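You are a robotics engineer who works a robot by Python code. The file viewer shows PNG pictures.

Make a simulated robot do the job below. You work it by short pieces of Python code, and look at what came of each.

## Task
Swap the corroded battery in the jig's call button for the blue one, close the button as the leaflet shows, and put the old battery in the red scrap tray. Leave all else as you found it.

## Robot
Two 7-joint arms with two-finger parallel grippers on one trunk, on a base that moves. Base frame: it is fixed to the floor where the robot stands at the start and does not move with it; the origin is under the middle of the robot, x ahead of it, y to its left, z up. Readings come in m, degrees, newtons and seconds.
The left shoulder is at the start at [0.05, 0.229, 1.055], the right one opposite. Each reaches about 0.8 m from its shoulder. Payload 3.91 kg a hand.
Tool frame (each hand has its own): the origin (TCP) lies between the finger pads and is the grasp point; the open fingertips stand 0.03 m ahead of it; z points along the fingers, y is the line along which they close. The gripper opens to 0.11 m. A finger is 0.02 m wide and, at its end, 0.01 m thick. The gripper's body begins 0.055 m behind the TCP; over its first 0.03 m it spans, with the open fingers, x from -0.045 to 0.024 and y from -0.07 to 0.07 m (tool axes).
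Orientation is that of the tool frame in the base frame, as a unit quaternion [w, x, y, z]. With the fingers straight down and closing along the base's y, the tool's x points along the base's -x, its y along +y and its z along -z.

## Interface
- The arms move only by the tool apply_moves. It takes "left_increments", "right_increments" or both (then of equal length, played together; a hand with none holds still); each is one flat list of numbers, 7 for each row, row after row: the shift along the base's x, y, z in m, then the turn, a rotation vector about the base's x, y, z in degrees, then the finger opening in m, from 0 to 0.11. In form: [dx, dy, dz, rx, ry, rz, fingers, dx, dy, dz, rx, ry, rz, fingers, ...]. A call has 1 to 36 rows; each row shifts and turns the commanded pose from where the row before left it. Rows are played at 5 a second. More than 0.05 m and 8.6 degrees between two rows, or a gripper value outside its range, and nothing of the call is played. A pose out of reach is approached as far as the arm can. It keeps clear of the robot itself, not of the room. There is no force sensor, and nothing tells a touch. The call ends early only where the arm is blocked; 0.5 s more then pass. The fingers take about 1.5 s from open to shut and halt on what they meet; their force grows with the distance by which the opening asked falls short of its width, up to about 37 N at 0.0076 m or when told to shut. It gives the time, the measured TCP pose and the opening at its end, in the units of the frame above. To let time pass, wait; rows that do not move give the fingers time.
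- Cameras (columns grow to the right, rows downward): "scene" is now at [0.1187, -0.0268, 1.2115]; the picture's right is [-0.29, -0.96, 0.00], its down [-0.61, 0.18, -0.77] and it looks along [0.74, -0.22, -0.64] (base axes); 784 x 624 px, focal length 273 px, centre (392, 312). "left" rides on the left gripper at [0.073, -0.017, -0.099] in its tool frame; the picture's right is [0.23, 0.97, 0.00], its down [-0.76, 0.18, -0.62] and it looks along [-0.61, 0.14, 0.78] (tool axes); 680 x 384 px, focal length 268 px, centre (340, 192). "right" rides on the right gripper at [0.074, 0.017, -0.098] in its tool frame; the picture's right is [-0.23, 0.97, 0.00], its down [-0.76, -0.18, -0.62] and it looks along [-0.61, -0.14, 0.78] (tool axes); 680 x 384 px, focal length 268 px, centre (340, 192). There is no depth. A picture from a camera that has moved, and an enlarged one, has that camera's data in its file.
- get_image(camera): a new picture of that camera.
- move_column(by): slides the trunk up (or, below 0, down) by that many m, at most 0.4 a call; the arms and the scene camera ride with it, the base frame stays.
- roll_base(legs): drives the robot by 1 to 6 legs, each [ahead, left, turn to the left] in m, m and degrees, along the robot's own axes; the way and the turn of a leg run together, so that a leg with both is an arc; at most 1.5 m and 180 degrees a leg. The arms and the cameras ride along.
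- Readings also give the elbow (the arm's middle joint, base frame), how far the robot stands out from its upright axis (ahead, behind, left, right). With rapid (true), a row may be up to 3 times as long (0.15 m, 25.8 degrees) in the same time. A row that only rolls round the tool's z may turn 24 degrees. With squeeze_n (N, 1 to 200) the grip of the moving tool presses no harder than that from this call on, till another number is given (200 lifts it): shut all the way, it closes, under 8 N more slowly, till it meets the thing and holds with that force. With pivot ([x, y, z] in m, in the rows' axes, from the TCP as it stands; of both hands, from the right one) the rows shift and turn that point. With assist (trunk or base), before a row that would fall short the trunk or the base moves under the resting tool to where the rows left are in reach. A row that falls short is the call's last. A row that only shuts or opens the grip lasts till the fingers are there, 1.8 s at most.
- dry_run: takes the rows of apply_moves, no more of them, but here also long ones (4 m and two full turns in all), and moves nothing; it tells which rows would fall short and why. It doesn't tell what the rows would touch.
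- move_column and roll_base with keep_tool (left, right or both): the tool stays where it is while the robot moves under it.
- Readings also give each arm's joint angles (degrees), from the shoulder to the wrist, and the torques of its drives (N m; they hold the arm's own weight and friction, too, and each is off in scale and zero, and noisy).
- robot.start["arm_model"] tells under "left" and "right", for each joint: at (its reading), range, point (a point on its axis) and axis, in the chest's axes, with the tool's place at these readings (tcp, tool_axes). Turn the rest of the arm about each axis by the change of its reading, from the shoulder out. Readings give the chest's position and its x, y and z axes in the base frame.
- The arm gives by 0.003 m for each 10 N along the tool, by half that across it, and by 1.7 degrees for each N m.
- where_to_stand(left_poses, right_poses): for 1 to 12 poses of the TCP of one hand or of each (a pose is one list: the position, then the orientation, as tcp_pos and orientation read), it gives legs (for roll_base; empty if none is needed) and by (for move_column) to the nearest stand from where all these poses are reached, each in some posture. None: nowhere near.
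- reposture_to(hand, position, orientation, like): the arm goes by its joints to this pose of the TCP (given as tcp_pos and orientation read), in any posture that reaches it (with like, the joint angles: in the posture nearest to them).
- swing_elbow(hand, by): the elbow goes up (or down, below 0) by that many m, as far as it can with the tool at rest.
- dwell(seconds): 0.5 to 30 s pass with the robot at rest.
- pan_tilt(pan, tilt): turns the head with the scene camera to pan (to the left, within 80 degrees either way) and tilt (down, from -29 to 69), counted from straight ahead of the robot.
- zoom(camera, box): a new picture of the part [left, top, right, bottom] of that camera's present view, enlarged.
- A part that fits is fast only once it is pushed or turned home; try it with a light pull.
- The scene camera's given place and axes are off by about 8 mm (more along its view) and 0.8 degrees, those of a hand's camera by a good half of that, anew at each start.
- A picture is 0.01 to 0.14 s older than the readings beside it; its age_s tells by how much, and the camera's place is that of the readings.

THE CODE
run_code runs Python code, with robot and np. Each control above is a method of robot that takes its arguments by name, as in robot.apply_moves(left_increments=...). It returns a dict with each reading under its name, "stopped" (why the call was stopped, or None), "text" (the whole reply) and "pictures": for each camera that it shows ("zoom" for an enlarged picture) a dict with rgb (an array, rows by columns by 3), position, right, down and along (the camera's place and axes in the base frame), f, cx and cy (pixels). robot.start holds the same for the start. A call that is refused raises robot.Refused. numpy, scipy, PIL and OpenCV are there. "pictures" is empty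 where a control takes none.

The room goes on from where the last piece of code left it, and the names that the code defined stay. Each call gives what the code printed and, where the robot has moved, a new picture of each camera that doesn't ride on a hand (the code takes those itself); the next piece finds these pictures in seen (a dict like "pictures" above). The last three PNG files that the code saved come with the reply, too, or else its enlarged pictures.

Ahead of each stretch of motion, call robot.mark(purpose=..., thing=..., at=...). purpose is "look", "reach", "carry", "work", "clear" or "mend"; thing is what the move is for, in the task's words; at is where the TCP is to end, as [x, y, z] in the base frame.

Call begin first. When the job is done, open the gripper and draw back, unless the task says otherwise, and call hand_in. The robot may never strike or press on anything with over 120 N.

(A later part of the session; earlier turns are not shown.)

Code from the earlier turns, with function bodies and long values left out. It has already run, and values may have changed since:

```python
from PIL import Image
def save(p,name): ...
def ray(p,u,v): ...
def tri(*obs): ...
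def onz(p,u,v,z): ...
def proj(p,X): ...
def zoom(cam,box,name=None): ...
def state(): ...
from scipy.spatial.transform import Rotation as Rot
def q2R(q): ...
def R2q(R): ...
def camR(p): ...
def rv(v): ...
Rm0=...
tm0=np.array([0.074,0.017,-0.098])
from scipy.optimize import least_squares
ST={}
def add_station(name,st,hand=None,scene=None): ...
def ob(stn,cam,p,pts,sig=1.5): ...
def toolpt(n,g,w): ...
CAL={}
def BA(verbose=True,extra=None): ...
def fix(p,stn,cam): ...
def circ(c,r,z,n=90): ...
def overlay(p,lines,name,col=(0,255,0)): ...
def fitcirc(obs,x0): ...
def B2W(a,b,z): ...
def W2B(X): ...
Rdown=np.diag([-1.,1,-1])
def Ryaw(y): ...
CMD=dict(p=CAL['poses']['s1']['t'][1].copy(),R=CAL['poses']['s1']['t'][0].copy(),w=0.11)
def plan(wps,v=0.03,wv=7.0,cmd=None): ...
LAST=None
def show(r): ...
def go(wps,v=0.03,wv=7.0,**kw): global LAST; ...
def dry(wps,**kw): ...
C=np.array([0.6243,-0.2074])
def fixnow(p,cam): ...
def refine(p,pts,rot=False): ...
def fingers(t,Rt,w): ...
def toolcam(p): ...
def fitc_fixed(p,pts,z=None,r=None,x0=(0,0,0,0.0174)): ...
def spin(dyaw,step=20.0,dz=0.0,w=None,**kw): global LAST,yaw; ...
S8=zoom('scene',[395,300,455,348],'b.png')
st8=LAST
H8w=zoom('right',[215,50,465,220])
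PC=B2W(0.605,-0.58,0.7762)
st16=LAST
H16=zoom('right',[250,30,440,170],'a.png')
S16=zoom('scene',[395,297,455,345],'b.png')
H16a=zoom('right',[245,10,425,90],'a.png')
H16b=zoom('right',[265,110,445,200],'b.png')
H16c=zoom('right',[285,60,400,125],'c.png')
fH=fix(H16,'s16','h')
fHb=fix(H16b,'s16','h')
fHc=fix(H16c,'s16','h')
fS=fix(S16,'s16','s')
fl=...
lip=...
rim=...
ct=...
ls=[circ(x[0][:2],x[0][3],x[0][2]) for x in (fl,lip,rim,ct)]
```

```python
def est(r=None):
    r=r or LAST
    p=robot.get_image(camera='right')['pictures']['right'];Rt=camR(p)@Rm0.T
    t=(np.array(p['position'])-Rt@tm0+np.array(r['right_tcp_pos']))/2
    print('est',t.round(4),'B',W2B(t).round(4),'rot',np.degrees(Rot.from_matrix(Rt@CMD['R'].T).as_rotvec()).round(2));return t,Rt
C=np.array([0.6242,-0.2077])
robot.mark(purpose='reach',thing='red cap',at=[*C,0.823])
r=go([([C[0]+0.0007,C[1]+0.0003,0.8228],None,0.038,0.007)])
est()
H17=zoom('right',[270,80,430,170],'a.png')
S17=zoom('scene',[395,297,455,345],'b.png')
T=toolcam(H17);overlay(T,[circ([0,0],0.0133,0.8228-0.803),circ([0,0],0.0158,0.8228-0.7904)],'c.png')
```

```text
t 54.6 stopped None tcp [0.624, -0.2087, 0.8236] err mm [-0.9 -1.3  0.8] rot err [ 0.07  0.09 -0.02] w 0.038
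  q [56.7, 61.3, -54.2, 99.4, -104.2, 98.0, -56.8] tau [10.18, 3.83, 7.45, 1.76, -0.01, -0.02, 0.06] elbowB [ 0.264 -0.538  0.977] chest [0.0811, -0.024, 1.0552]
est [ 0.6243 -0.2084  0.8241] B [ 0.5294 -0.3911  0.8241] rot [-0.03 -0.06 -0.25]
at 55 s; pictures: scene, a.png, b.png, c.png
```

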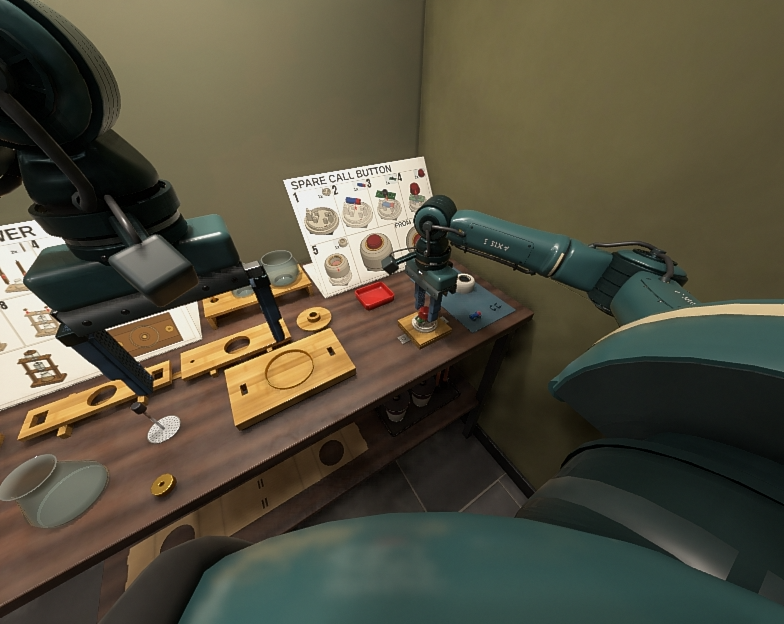

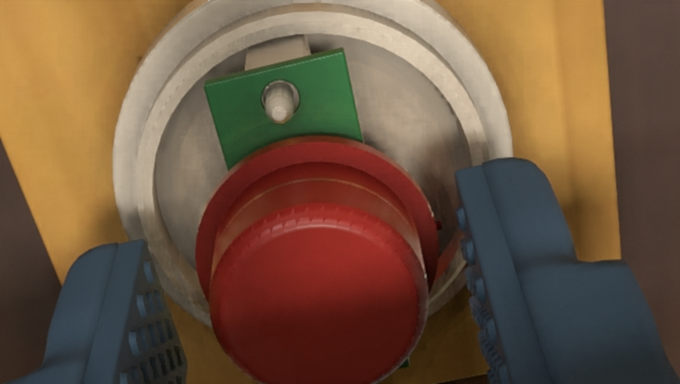

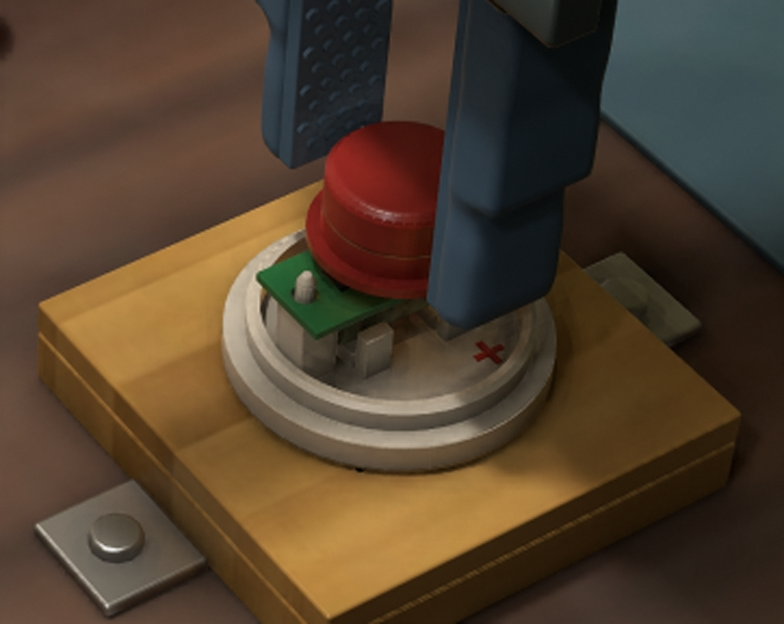

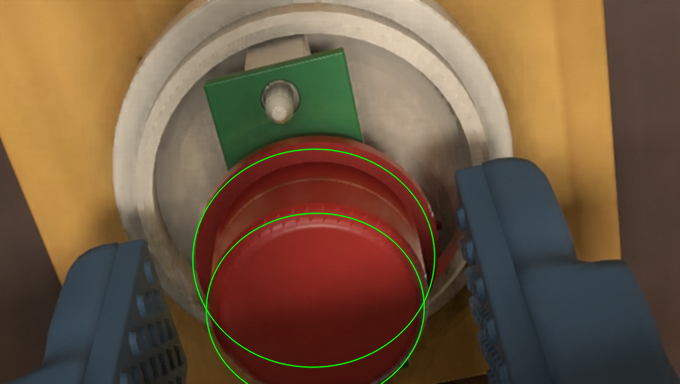

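```python
r=go([(None,None,0.0)],squeeze_n=12)
capgrip=dict(p=CMD['p'].copy(),est=est()[0])
Hcap0=zoom('right',[250,50,440,157]);Scap0=zoom('scene',[395,297,455,345]);save(Hcap0,'a.png')
robot.mark(purpose='carry',thing='red cap',at=list(B2W(0.62,-0.51,0.777)))
r=go([(CMD['p']+[0,0,0.005],None,None,0.0025)])
H18=zoom('right',[250,50,440,157],'c.png')
S18=zoom('scene',[395,297,455,345],'b.png')
```

```text
t 55.8 stopped None tcp [0.6239, -0.2086, 0.8237] err mm [-1.  -1.2  0.9] rot err [ 0.07  0.09 -0.02] w 0.0267
  q [56.7, 61.3, -54.2, 99.4, -104.2, 98.0, -56.8] tau [10.19, 4.19, 7.51, 1.71, 0.04, 0.02, 0.07] elbowB [ 0.264 -0.538  0.977] chest [0.0811, -0.024, 1.0552]
est [ 0.6243 -0.2083  0.8242] B [ 0.5293 -0.391   0.8242] rot [-0.03 -0.08 -0.24]
t 56.7 stopped None tcp [0.6246, -0.2085, 0.8279] err mm [-0.3 -1.1  0.1] rot err [ 0.07  0.09 -0.02] w 0.0267
  q [57.2, 61.3, -54.0, 99.4, -103.9, 98.6, -56.8] tau [10.52, 4.55, 7.71, 1.83, 0.1, 0.1, 0.14] elbowB [ 0.268 -0.536  0.975] chest [0.0811, -0.024, 1.0552]
at 57 s; pictures: scene, a.png, c.png, b.png
```

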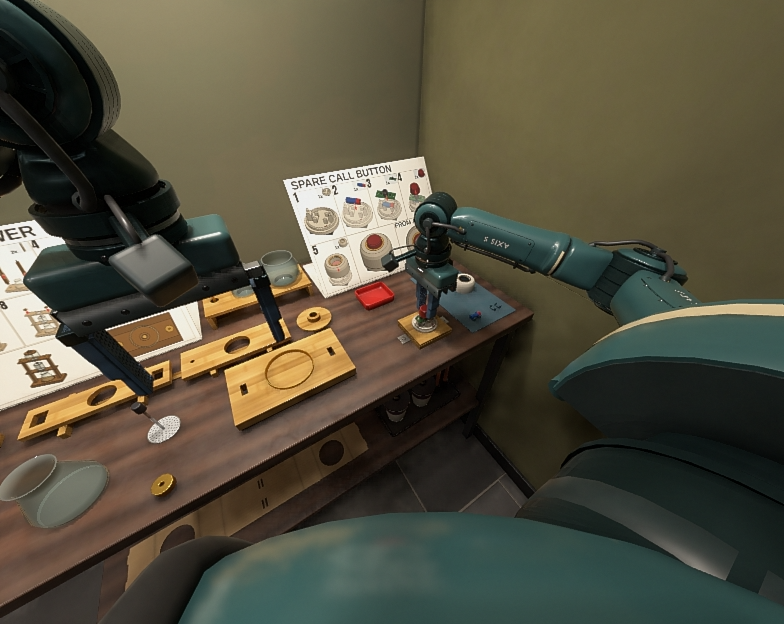

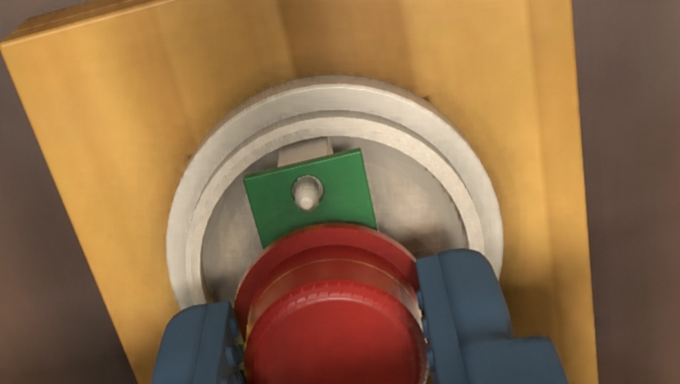

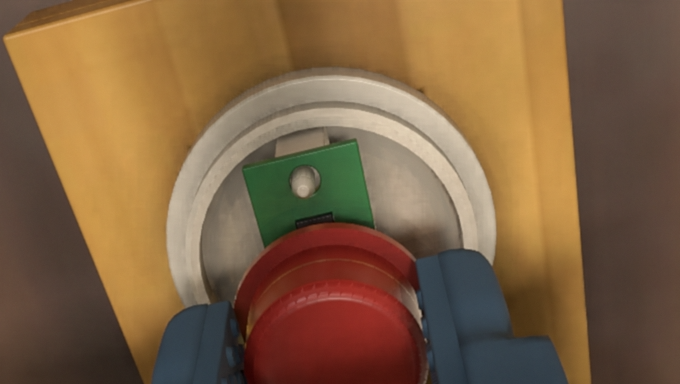

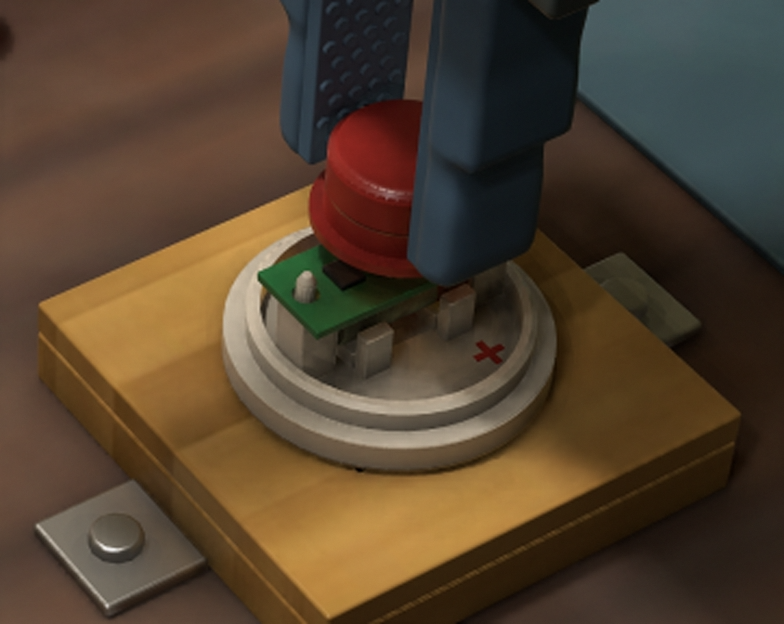

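```python
PK=B2W(0.62,-0.512,0.7768)
robot.mark(purpose='carry',thing='red cap',at=list(PK))
p0=CMD['p'].copy()
r=go([([p0[0],p0[1],0.838],None,None,0.005),([p0[0],p0[1],0.85],None,None,0.012),(B2W(0.565,-0.44,0.852),None,None),(B2W(0.612,-0.502,0.82),None,None),([PK[0],PK[1],0.792],None,None,0.02),([PK[0],PK[1],0.780],None,None,0.006),(PK,None,None,0.002)],v=0.035)
est()
S19=zoom('scene',[420,265,490,321],'b.png')
H19=zoom('right',[250,50,440,157],'a.png')
S19j=zoom('scene',[400,302,450,342],'c.png')
```

```text
t 59.7 stopped None tcp [0.7478, -0.2961, 0.778] err mm [-0.1 -0.7  1.2] rot err [ 0.07  0.09 -0.02] w 0.0267
  q [63.5, 50.5, -56.6, 56.0, -110.4, 90.6, -88.6] tau [11.72, 3.34, 5.52, 1.65, -0.01, -0.15, 0.01] elbowB [ 0.318 -0.503  0.972] chest [0.0809, -0.024, 1.0553]
est [ 0.7473 -0.2961  0.7781] B [ 0.6192 -0.5125  0.7781] rot [-0.07  0.03 -0.17]
at 60 s; pictures: scene, b.png, a.png, c.png
```

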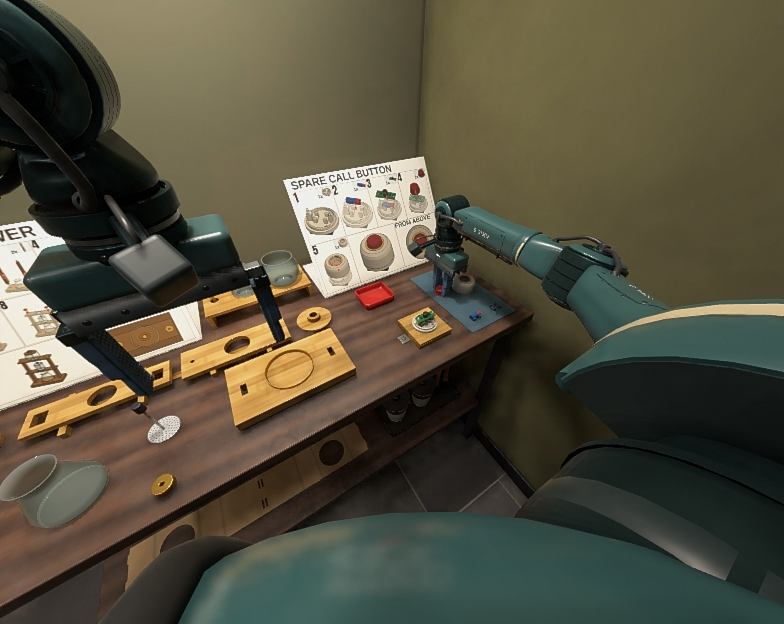

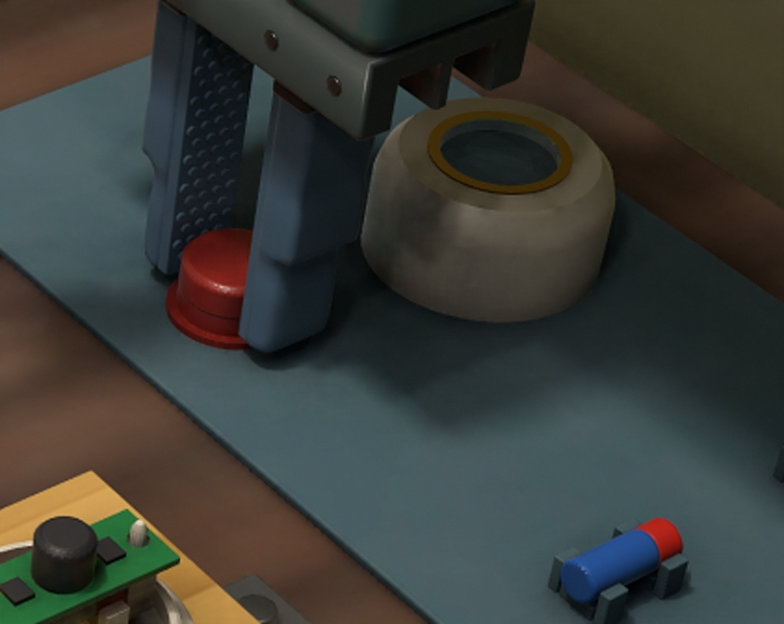

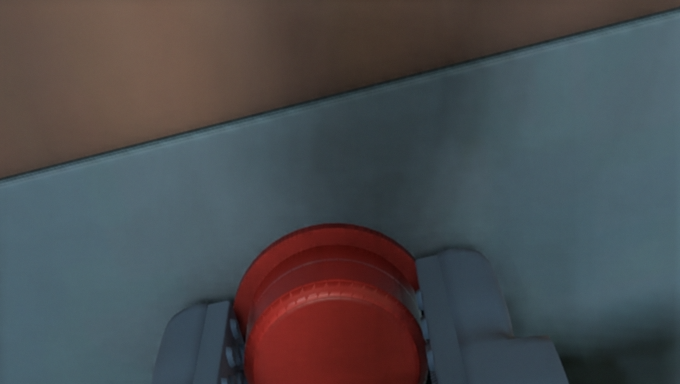

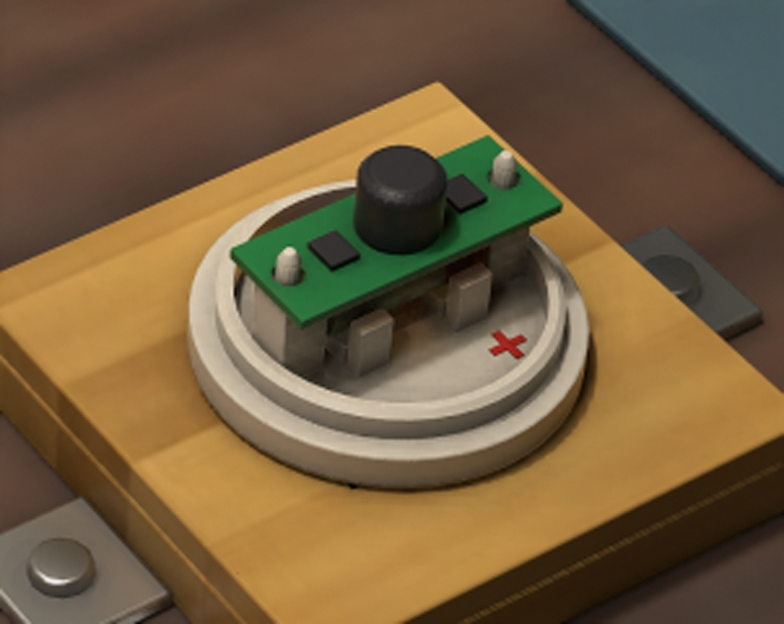

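```python
robot.mark(purpose='clear',thing='red cap',at=[PK[0],PK[1],0.81])
r=go([(None,None,0.04)])
H19b=zoom('right',[250,50,440,157],'c.png');capplace=dict(p=CMD['p'].copy(),est=est()[0])
robot.mark(purpose='reach',thing='circuit board',at=[*C,0.8165])
r=go([([PK[0],PK[1],0.805],None,None,0.015),(B2W(0.59,-0.475,0.835),None,0.036),([*C,0.836],None,0.03)],v=0.035)
st20=LAST;est()
H20=zoom('right',[250,45,440,165],'a.png')
S20=zoom('scene',[395,297,455,345],'b.png')
```

```text
t 60.3 stopped None tcp [0.7468, -0.2966, 0.7769] err mm [-1.1 -1.2  0.1] rot err [ 0.07  0.09 -0.02] w 0.0405
  q [63.4, 50.5, -56.7, 56.0, -110.4, 90.4, -88.5] tau [12.54, 3.58, 6.02, 2.09, 0.04, 0.05, 0.08] elbowB [ 0.319 -0.504  0.971] chest [0.0811, -0.024, 1.0552]
est [ 0.7465 -0.2965  0.7769] B [ 0.6184 -0.5126  0.7769] rot [-0.04 -0.01 -0.27]
t 62.2 stopped None tcp [0.6242, -0.2097, 0.8355] err mm [ 0.  -2.  -0.5] rot err [-0.09  0.07 -0.18] w 0.0298
  q [57.2, 61.0, -52.4, 99.8, -103.9, 100.5, -56.7] tau [10.7, 3.52, 7.42, 1.54, 0.1, 0.11, 0.03] elbowB [ 0.272 -0.539  0.977] chest [0.0812, -0.024, 1.0549]
est [ 0.6241 -0.2093  0.8353] B [ 0.5289 -0.3919  0.8353] rot [-0.16  0.02 -0.23]
at 62 s; pictures: scene, c.png, a.png, b.png
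```

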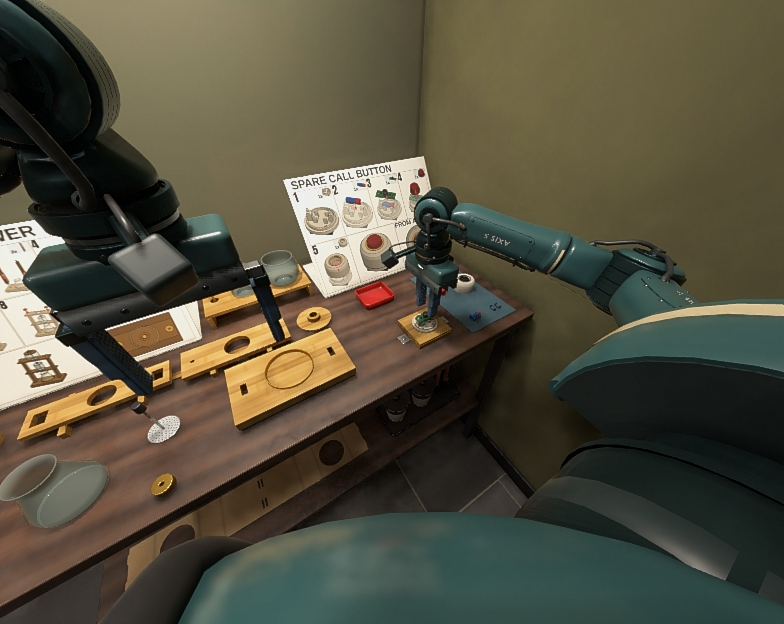

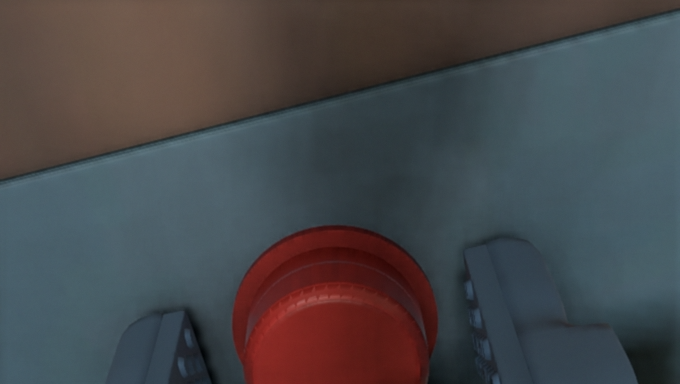

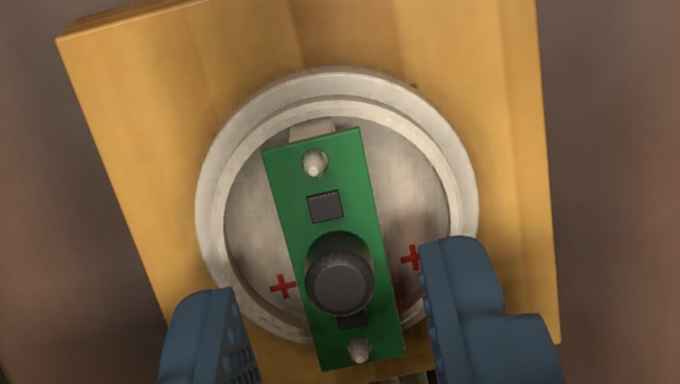

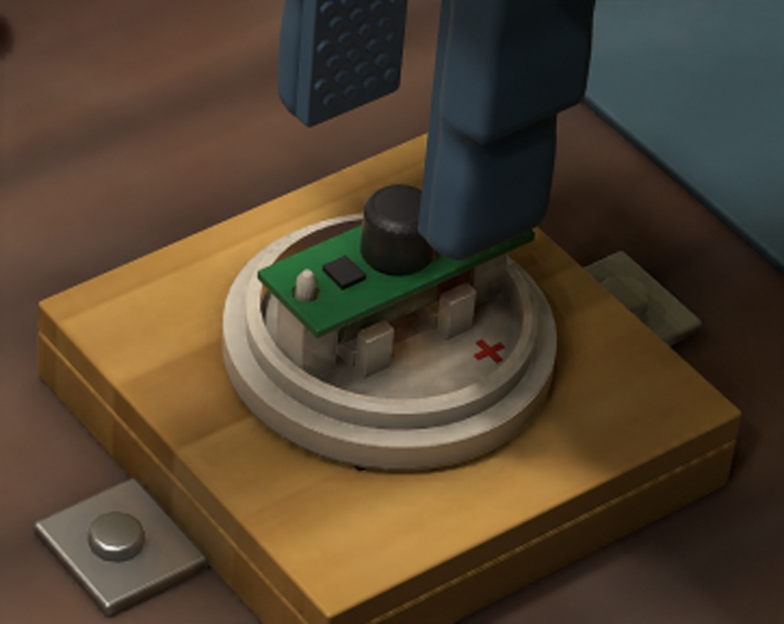

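```python
H20a=zoom('right',[290,72,404,136],'a.png')
H20b=zoom('right',[290,108,404,172],'b.png')
H20c=zoom('right',[240,18,440,90],'c.png')
```

```text
at 62 s; pictures: a.png, b.png, c.png
```

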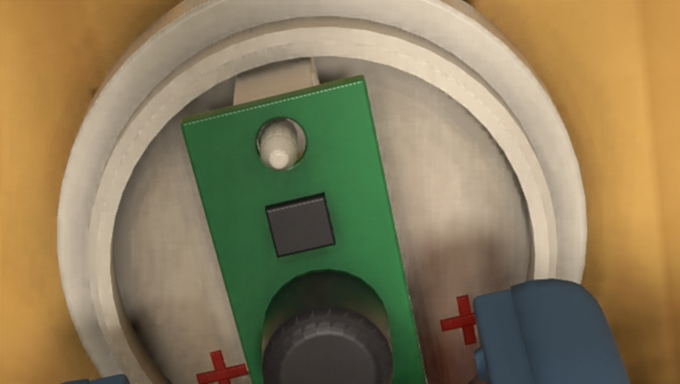

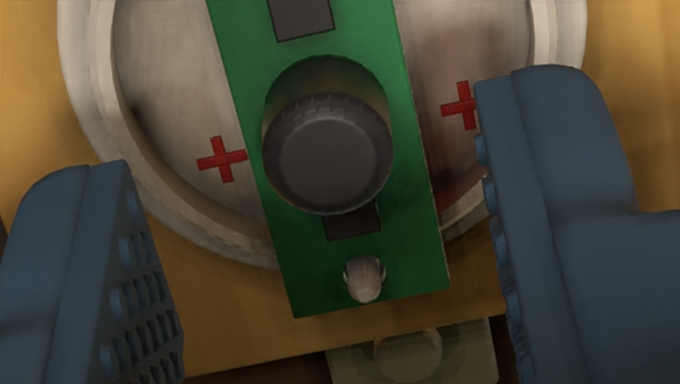

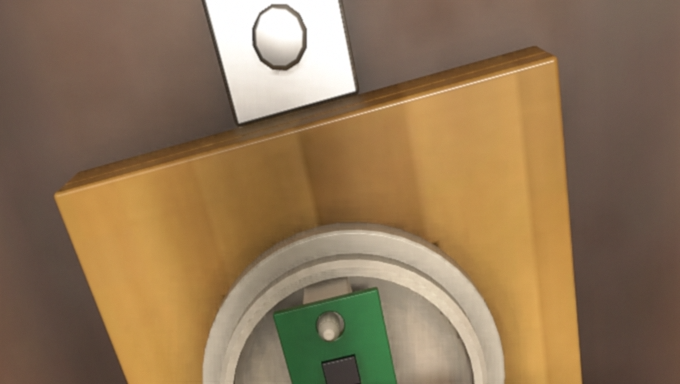

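```python
add_station('s20',st20,H20a,S20)
ob('s20','h',H20c,dict(jFL=(54,194),jBL=(557,57),sL=(280,37)))
ob('s20','h',H20,dict(jBR=(561,344)))
ob('s20','h',H20a,dict(bFL=(182,124),bBL=(364,77),pinL=(279,159),plusB=(463,320)),2)
ob('s20','h',H20b,dict(bFR=(295,319),bBR=(450,288),pinR=(366,294),plusF=(222,159)),2)
ob('s20','h',H20b,{'T_Rn':(126,158),'T_Ln':(473,82)},3)
ob('s20','s',S20,dict(jFR=(741,413),jBL=(38,303),sL=(117,533),tLf=(110,610),tLb=(35,526),tRf=(702,324),bFL=(319,330),bBL=(257,274),pinL=(306,271),plusF=(489,350)))
ob('s20','s',S20,{'T_Ln':(308,127),'T_Lf':(400,89)},3)
add_station('s19',dict(right_tcp_pos=[0.7478,-0.2961,0.778],right_orientation=R2q(Ryaw(-72)),right_grip_width=0.0267),H19,S19j)
ob('s19','s',S19j,dict(jBR=(438,82),sL=(61,564),tRf=(762,316),tRb=(668,226),bFL=(304,319),bBL=(231,251),bFR=(563,206),bBR=(489,136),pinL=(290,249),pinR=(506,153),plusF=(507,345)))
def extra(c):
    P=c['P'];r=[(P[a][2]-P['bFL'][2])/0.0002 for a in ('bBL','bFR','bBR')]+[(P['pinL'][2]-P['pinR'][2])/0.0002,(P['plusF'][2]-P['plusB'][2])/0.0002];return r
BA(extra=extra)
P=CAL['P']
for n in ('bFL','bBL','bFR','bBR','pinL','pinR','plusF','plusB'): print(n,W2B(P[n]).round(4))
print('jig c',W2B(np.mean([P[n] for n in ('jFL','jFR','jBL','jBR')],0)))
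fHb=fix(H20b,'s20','h');fS=fix(S19j,'s19','s');fHa=fix(H20a,'s20','h')
zb=P['bFL'][2]
kb=fitc_fixed(fHb,[(329,55),(285,70),(372,72),(265,105)],z=zb,x0=(*C,zb,0.0065));print('knob base',kb,W2B(kb[0][:3]))
kt=fitcirc([(fHb,[(327,120),(327,203),(280,160),(375,160)]),(fS,[(401,150),(401,194),(367,172),(436,172)])],[*C,0.795,0.005]);print('knob top',kt,W2B(kt[0][:3]))
hl=fitc_fixed(fHa,[(281,117),(256,143),(305,143),(283,169)],z=zb,x0=(*P['pinL'][:2],zb,0.002));print('hole',hl,W2B(hl[0][:3]))
print(W2B(CAL['poses']['s20']['t'][1]))
```

```text
cost 30.081470531518676
hand [-4.6334 -3.5786 -3.663 ] [0.1657 0.1656 0.1046] sd [0.4233 0.2031 0.7605] [0.118  0.0872 0.0753]
scene [-4.7973  1.4658  3.5815] [0.1352 0.1153 0.6586] sd [1.239  1.3194 2.2367]
g [ 0.0232 -0.0642  0.0459  0.0252  0.0098  0.03    0.0009]
bBL [ 0.6254 -0.1831  0.7836] [0.3573 0.3694 0.7302]
bBR [ 0.64   -0.2278  0.7838] [0.4156 0.4165 0.7402]
bFL [ 0.6089 -0.1889  0.7838] [0.3415 0.3608 0.7233]
bFR [ 0.6231 -0.2332  0.7837] [0.3967 0.4164 0.7401]
jBL [ 0.6529 -0.1514  0.7583] [0.4054 0.4184 0.7628]
jBR [ 0.6807 -0.2362  0.7584] [0.5026 0.4233 0.7716]
jFL [ 0.5678 -0.1791  0.7584] [0.3599 0.3674 0.7505]
jFR [ 0.5956 -0.264   0.7584] [0.3998 0.437  0.7657]
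mBL [ 0.8346 -0.2356  0.74  ] [3.1429 1.2357 2.6586]
mFL [ 0.5861 -0.3154  0.7421] [0.518  0.6269 0.9493]
mFR [ 0.6325 -0.4572  0.7421] [0.8583 1.1636 0.97  ]
pinL [ 0.6181 -0.1895  0.7892] [0.3472 0.3642 0.728 ]
pinR [ 0.6302 -0.2263  0.7892] [0.3987 0.416  0.7394]
plusB [ 0.6409 -0.214   0.7664] [0.4329 0.4644 0.8325]
plusF [ 0.6138 -0.2229  0.7664] [0.4042 0.4015 0.8081]
sL [ 0.6064 -0.1535  0.7451] [0.3591 0.4065 0.7929]
sR [ 0.642  -0.2622  0.7452] [0.725  0.5588 0.8172]
tLb [ 0.6144 -0.1409  0.7419] [0.5236 0.4412 0.8817]
tLf [ 0.5924 -0.1483  0.7419] [0.475  0.4244 0.8633]
tRb [ 0.6564 -0.2677  0.7419] [0.4919 0.4888 0.8694]
tRf [ 0.6337 -0.2746  0.7419] [0.4488 0.4842 0.8595]
bFL [ 0.5207 -0.3678  0.7838]
bBL [ 0.5382 -0.3674  0.7836]
bFR [ 0.5206 -0.4143  0.7837]
bBR [ 0.5383 -0.4144  0.7838]
pinL [ 0.5293 -0.3712  0.7892]
pinR [ 0.5295 -0.41    0.7892]
plusF [ 0.5149 -0.4017  0.7664]
plusB [ 0.5434 -0.4016  0.7664]
jig c [ 0.5295 -0.3904  0.7584]
knob base (array([ 0.6245, -0.2085,  0.7838,  0.0065]), np.float64(0.02)) [ 0.5295 -0.3912  0.7838]
knob top (array([ 0.6243, -0.2082,  0.7946,  0.0047]), np.float64(0.5280974744733876)) [ 0.5295 -0.3909  0.7946]
hole (array([ 0.6183, -0.1899,  0.7838,  0.0024]), np.float64(0.07)) [ 0.5293 -0.3716  0.7838]
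[ 0.5287 -0.3911  0.8356]
at 62 s; pictures: none, as the robot has not moved
```

```python
PBg=B2W(0.5300,-0.3903,0.8162)
robot.mark(purpose='reach',thing='circuit board',at=list(PBg))
r=go([(PBg,None,0.024,0.007)])
est()
def pnp(p,pts,t0=None,R0=None):
    """tool pose from known world points in a hand picture (pts: list of (X,(u,v)))"""
    Rt0=camR(p)@Rm0.T if R0 is None else R0;tt=np.array(p['position'])-Rt0@tm0 if t0 is None else t0
    def mk(x):
        Rt=rv(x[3:])@Rt0;t=tt+x[:3];Rn=Rt@Rm0@rv(CAL['h'][3:]);q=dict(p)
        q.update(position=t+Rt@(tm0+CAL['h'][:3]),right=Rn[:,0],down=Rn[:,1],along=Rn[:,2]);return q,t,Rt
    def f(x):
        q=mk(x)[0];r=[]
        for X,uv in pts: r+=list((proj(q,CAL['P'][X] if isinstance(X,str) else X)-np.array(uv))/1.5)
        return np.r_[r,x[:3]/0.0008,x[3:]/np.radians(0.1)]
    s=least_squares(f,np.zeros(6),x_scale=1e-3);q,t,Rt=mk(s.x)
    print('pnp tool B',W2B(t).round(4),'rot',np.degrees(Rot.from_matrix(Rt@CMD['R'].T).as_rotvec()).round(2),'res',(np.abs(s.fun[:-6]).max()*1.5).round(1));return q,t,Rt
H21=zoom('right',[290,90,404,180],'a.png')
T=toolcam(H21);overlay(T,[circ([0,0],0.0065,0.8165-0.7838),circ([0,0],0.0047,0.8165-0.7946)],'c.png')
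S21=zoom('scene',[400,302,450,342],'b.png')
```

```text
t 63.2 stopped None tcp [0.6254, -0.2081, 0.8156] err mm [ 0.7 -0.7 -0.6] rot err [-0.12  0.23 -0.02] w 0.0243
  q [55.3, 60.6, -53.3, 98.9, -105.2, 97.9, -57.2] tau [9.79, 4.61, 7.45, 2.18, 0.04, 0.0, 0.14] elbowB [ 0.268 -0.537  0.968] chest [0.0811, -0.024, 1.0549]
est [ 0.6251 -0.2089  0.8155] B [ 0.5299 -0.3918  0.8155] rot [-0.22  0.23 -0.13]
at 63 s; pictures: scene, a.png, c.png, b.png
```

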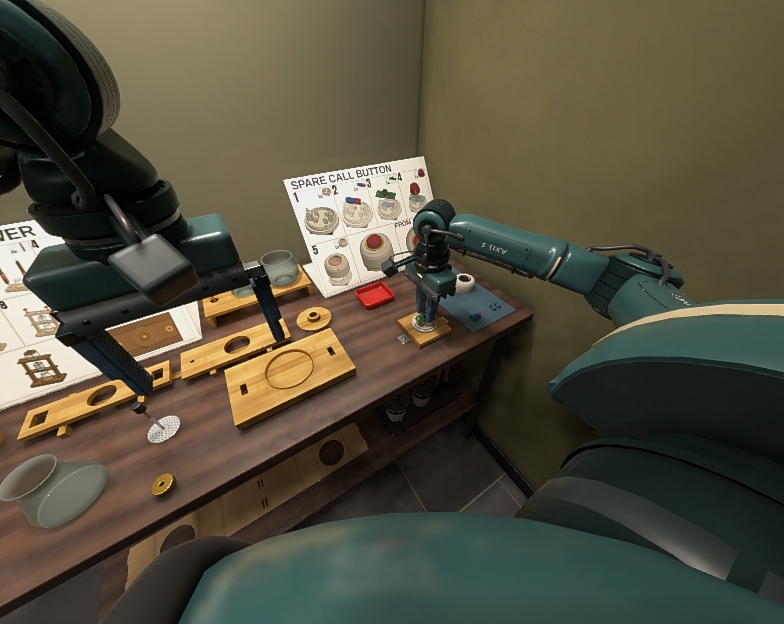

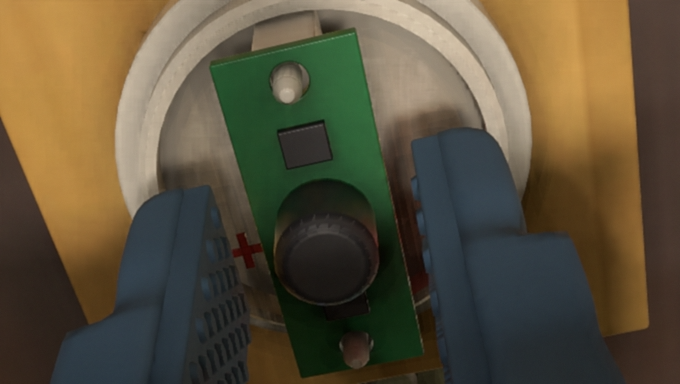

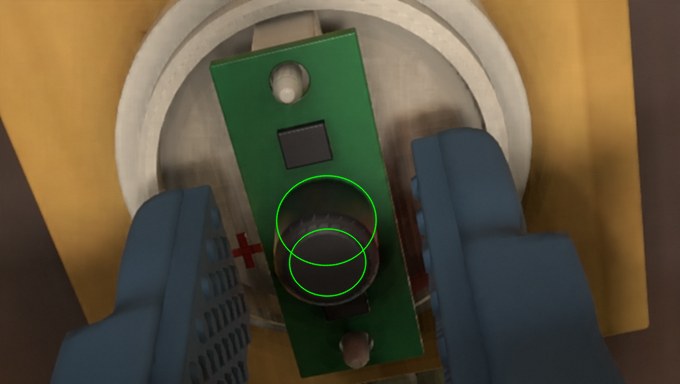

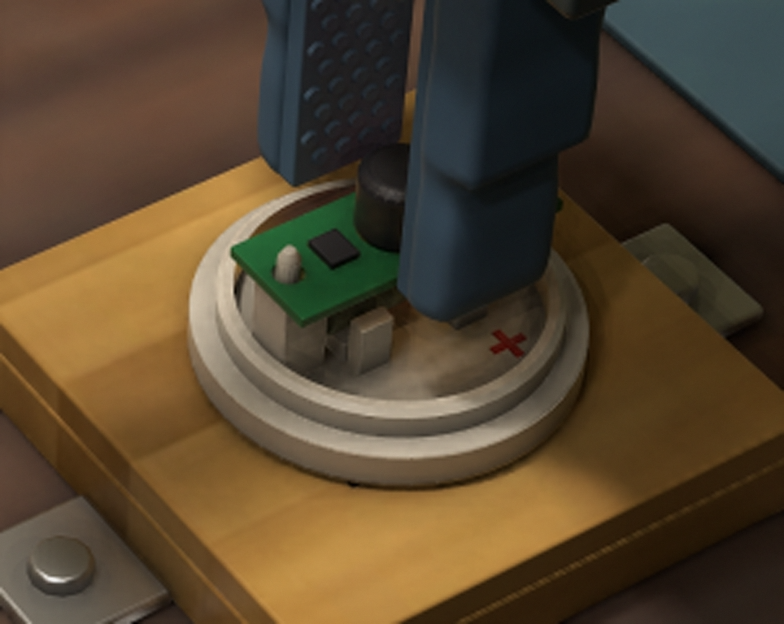

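```python
q,t,Rt=pnp(H21,[('bFL',(210,64)),('bBL',(356,29)),('pinL',(287,95)),('bFR',(301,378)),('bBR',(424,354)),('jBR',(649,328)),('plusF',(246,250))])
r=go([(None,None,0.0)],squeeze_n=12)
pcbgrip=dict(p=CMD['p'].copy(),t=t)
Hp0=zoom('right',[290,90,404,180],'a.png')
PP=B2W(0.553,-0.53,0.776)
robot.mark(purpose='carry',thing='circuit board',at=list(PP))
r=go([(CMD['p']+[0,0,0.009],None,None,0.00225)])
H22=zoom('right',[290,90,404,180],'c.png')
S22=zoom('scene',[400,302,450,342],'b.png')
```

```text
pnp tool B [ 0.5295 -0.3916  0.8151] rot [-0.19  0.24 -0.11] res 1.6
t 64.3 stopped None tcp [0.6252, -0.2081, 0.816] err mm [ 0.5 -0.7 -0.2] rot err [-0.13 -0.19 -0.02] w 0.0122
  q [55.2, 60.8, -53.3, 99.4, -105.4, 97.9, -56.9] tau [9.73, 4.69, 7.35, 1.97, 0.0, -0.04, 0.13] elbowB [ 0.271 -0.536  0.972] chest [0.0811, -0.024, 1.0549]
t 65.4 stopped None tcp [0.6244, -0.2089, 0.8247] err mm [-0.3 -1.5 -0.5] rot err [-0.13 -0.19 -0.02] w 0.0118
  q [56.1, 60.9, -52.9, 99.6, -104.8, 99.0, -56.8] tau [10.64, 3.71, 7.62, 1.69, 0.09, 0.08, 0.1] elbowB [ 0.271 -0.536  0.971] chest [0.0811, -0.024, 1.0549]
at 65 s; pictures: scene, a.png, c.png, b.png
```

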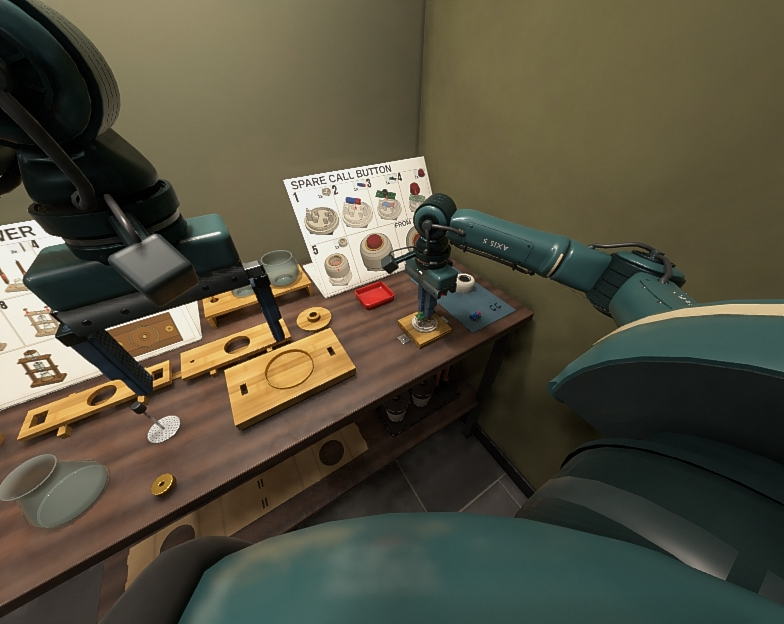

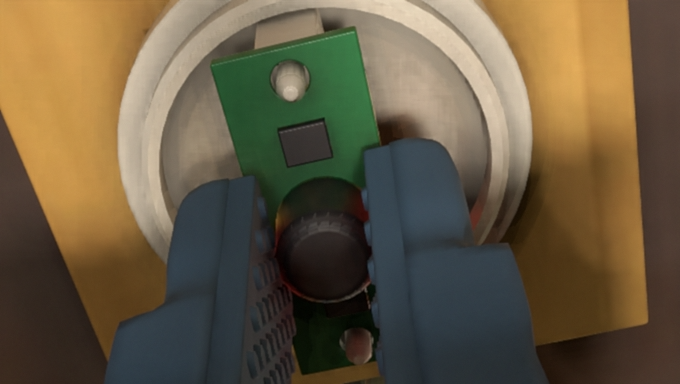

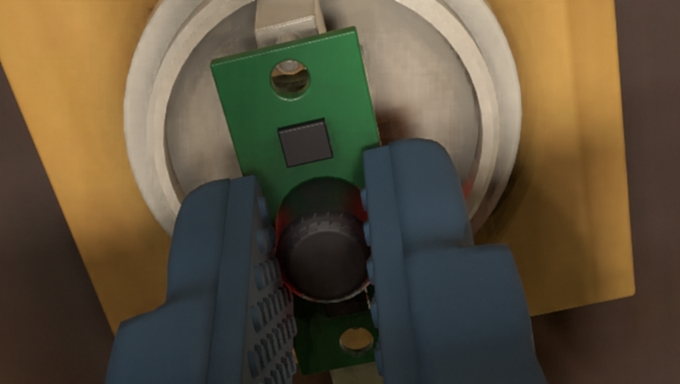

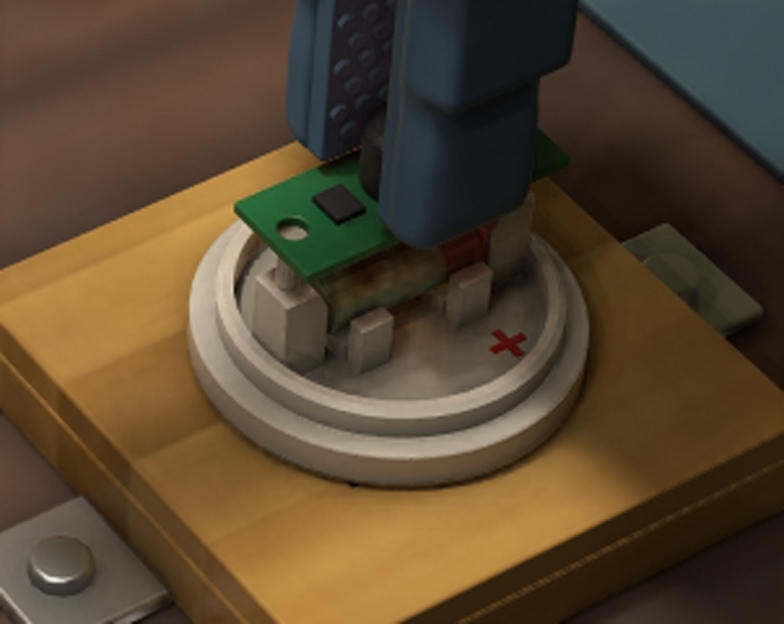

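```python
PP=B2W(0.553,-0.53,0.7748)
p0=CMD['p'].copy()
r=go([(B2W(0.532,-0.40,0.838),None,None,0.012),(B2W(0.541,-0.46,0.836),None,None),(B2W(0.551,-0.52,0.806),None,None),([PP[0],PP[1],0.788],None,None,0.02),([PP[0],PP[1],0.778],None,None,0.005),(PP,None,None,0.002)],v=0.035)
st23=LAST;est()
S23=zoom('scene',[430,280,500,336],'b.png')
H23=zoom('right',[290,90,404,180],'a.png')
S23j=zoom('scene',[404,306,446,340],'c.png')
```

```text
t 67.8 stopped None tcp [0.6905, -0.3346, 0.7764] err mm [ 0.8 -1.4  1.6] rot err [-0.09  0.07 -0.02] w 0.0118
  q [53.3, 64.4, -52.9, 75.2, -105.3, 89.3, -83.2] tau [8.78, 3.94, 5.78, 1.49, 0.17, -0.23, 0.2] elbowB [ 0.253 -0.546  0.975] chest [0.0808, -0.0239, 1.055]
est [ 0.6894 -0.3342  0.7773] B [ 0.5524 -0.5309  0.7773] rot [-0.1  -0.07 -0.16]
at 68 s; pictures: scene, b.png, a.png, c.png
```

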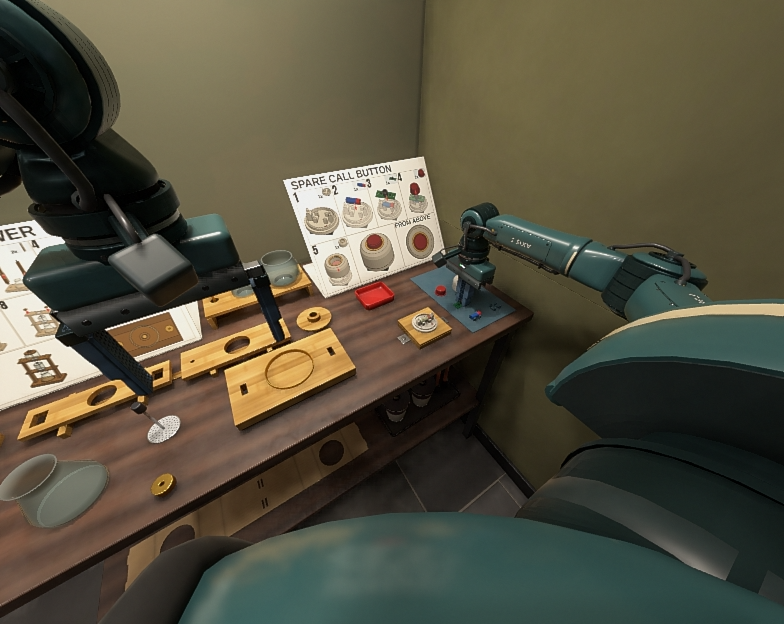

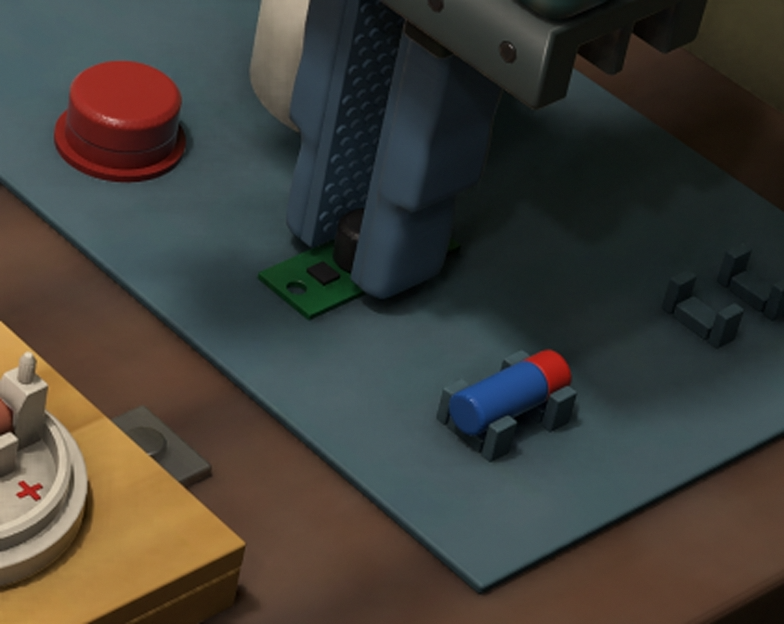

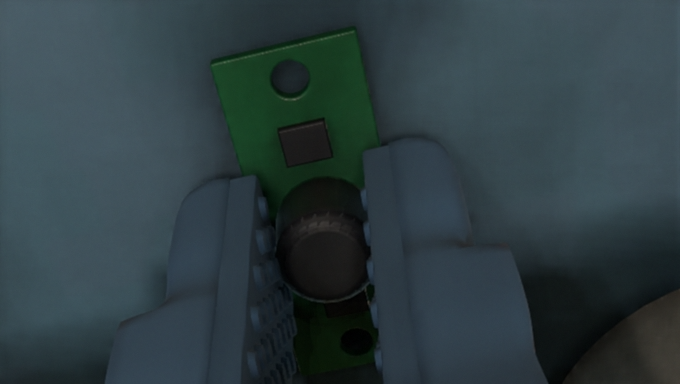

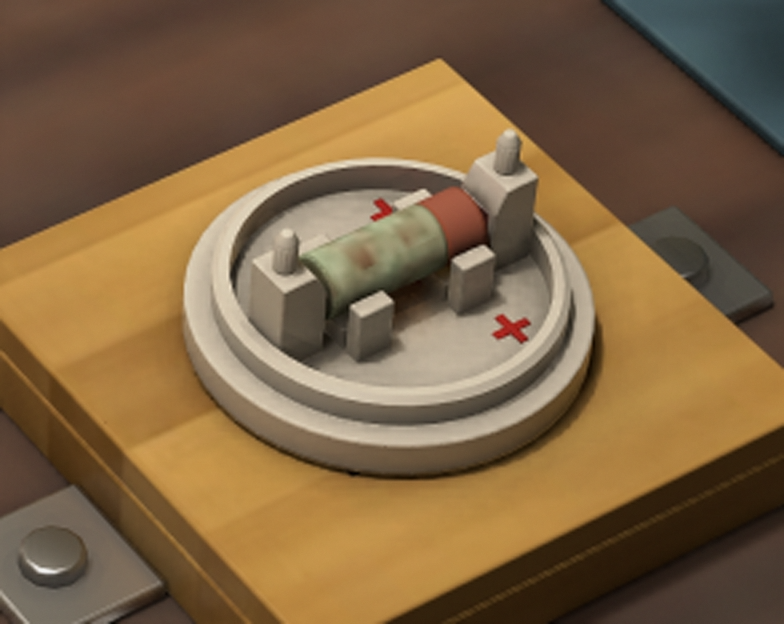

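```python
robot.mark(purpose='clear',thing='circuit board',at=[PP[0],PP[1],0.80])
r=go([(CMD['p']+[0,0,0.0007],None,0.026)])
pcbplace=dict(p=CMD['p'].copy(),est=est()[0])
H23b=zoom('right',[290,90,404,180],'c.png')
robot.mark(purpose='reach',thing='corroded battery',at=[*C,0.806])
r=go([([PP[0],PP[1],0.80],None,None,0.013),(B2W(0.545,-0.485,0.828),None,None),(B2W(0.5298,-0.3903,0.829),None,0.026)],v=0.035)
st24=LAST;est()
H24=zoom('right',[290,80,404,180],'a.png')
S24=zoom('scene',[395,297,455,345],'b.png')
```

```text
t 68.4 stopped None tcp [0.6904, -0.3343, 0.7762] err mm [ 0.7 -1.1  0.7] rot err [-0.16 -0.03 -0.02] w 0.0259
  q [53.2, 64.3, -53.0, 75.3, -105.4, 89.1, -83.1] tau [9.76, 6.43, 7.42, 2.01, 0.11, -0.02, 0.07] elbowB [ 0.252 -0.549  0.975] chest [0.081, -0.024, 1.0548]
est [ 0.6893 -0.3334  0.7765] B [ 0.5526 -0.5301  0.7765] rot [-0.11  0.03 -0.2 ]
t 70.2 stopped None tcp [0.6248, -0.2067, 0.8296] err mm [0.3 0.8 0.6] rot err [-0.07 -0.09 -0.02] w 0.0259
  q [56.5, 60.8, -52.6, 99.8, -104.6, 99.7, -56.5] tau [10.46, 3.89, 7.31, 1.35, 0.11, 0.03, 0.01] elbowB [ 0.273 -0.539  0.975] chest [0.081, -0.0239, 1.0549]
est [ 0.6242 -0.207   0.8299] B [ 0.5297 -0.3897  0.8299] rot [-0.34 -0.05 -0.17]
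at 70 s; pictures: scene, c.png, a.png, b.png
```

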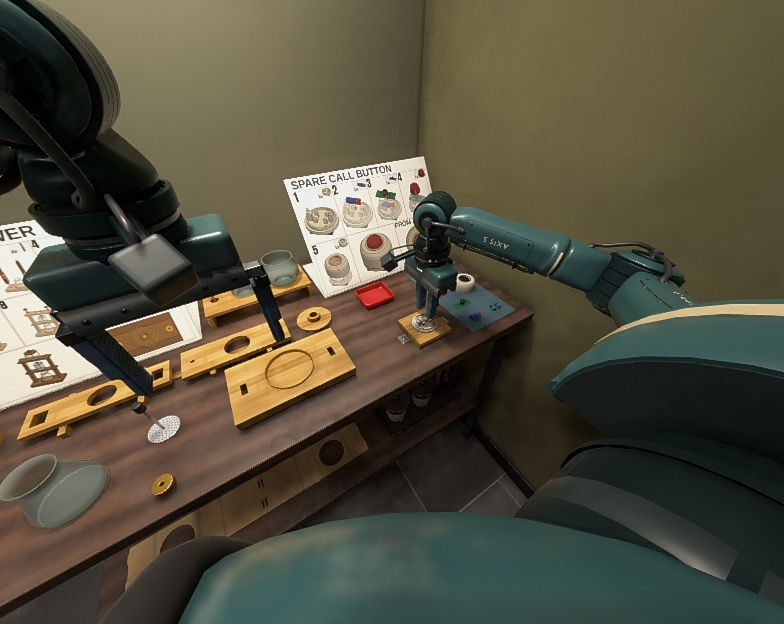

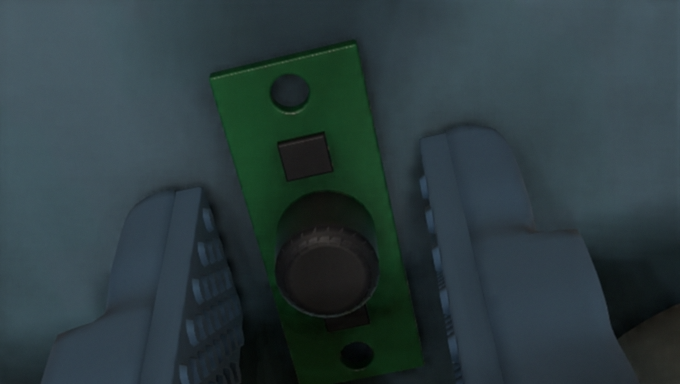

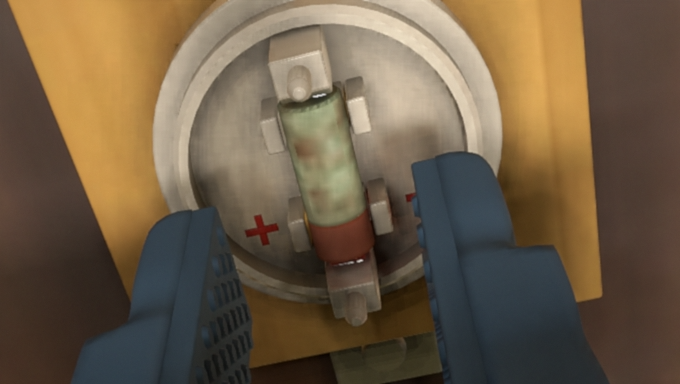

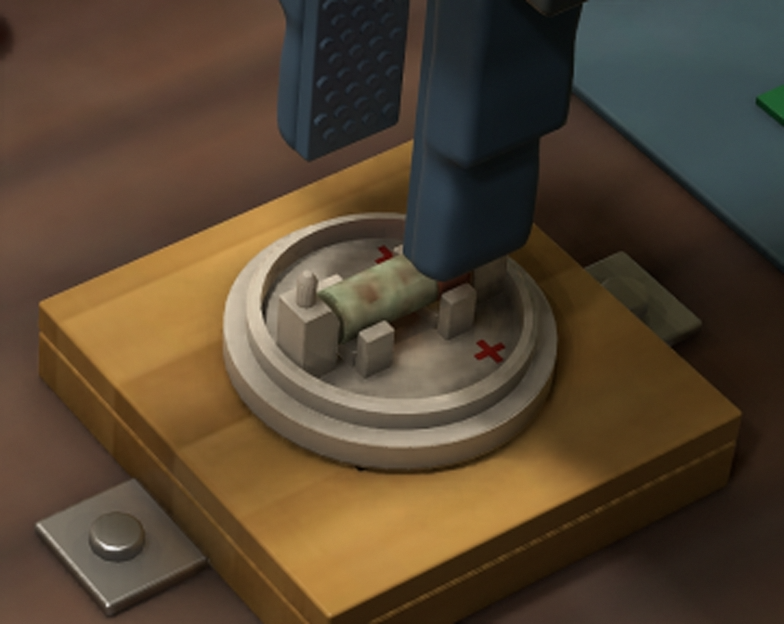

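```python
H24a=zoom('right',[310,92,385,135],'a.png')
H24b=zoom('right',[310,118,385,161],'b.png')
H24c=zoom('right',[240,25,440,100])
Image.fromarray(S23j['rgb'][100:400,220:570]).resize((1050,900),Image.BICUBIC).save('c.png')
```

```text
at 70 s; pictures: a.png, b.png, c.png
```

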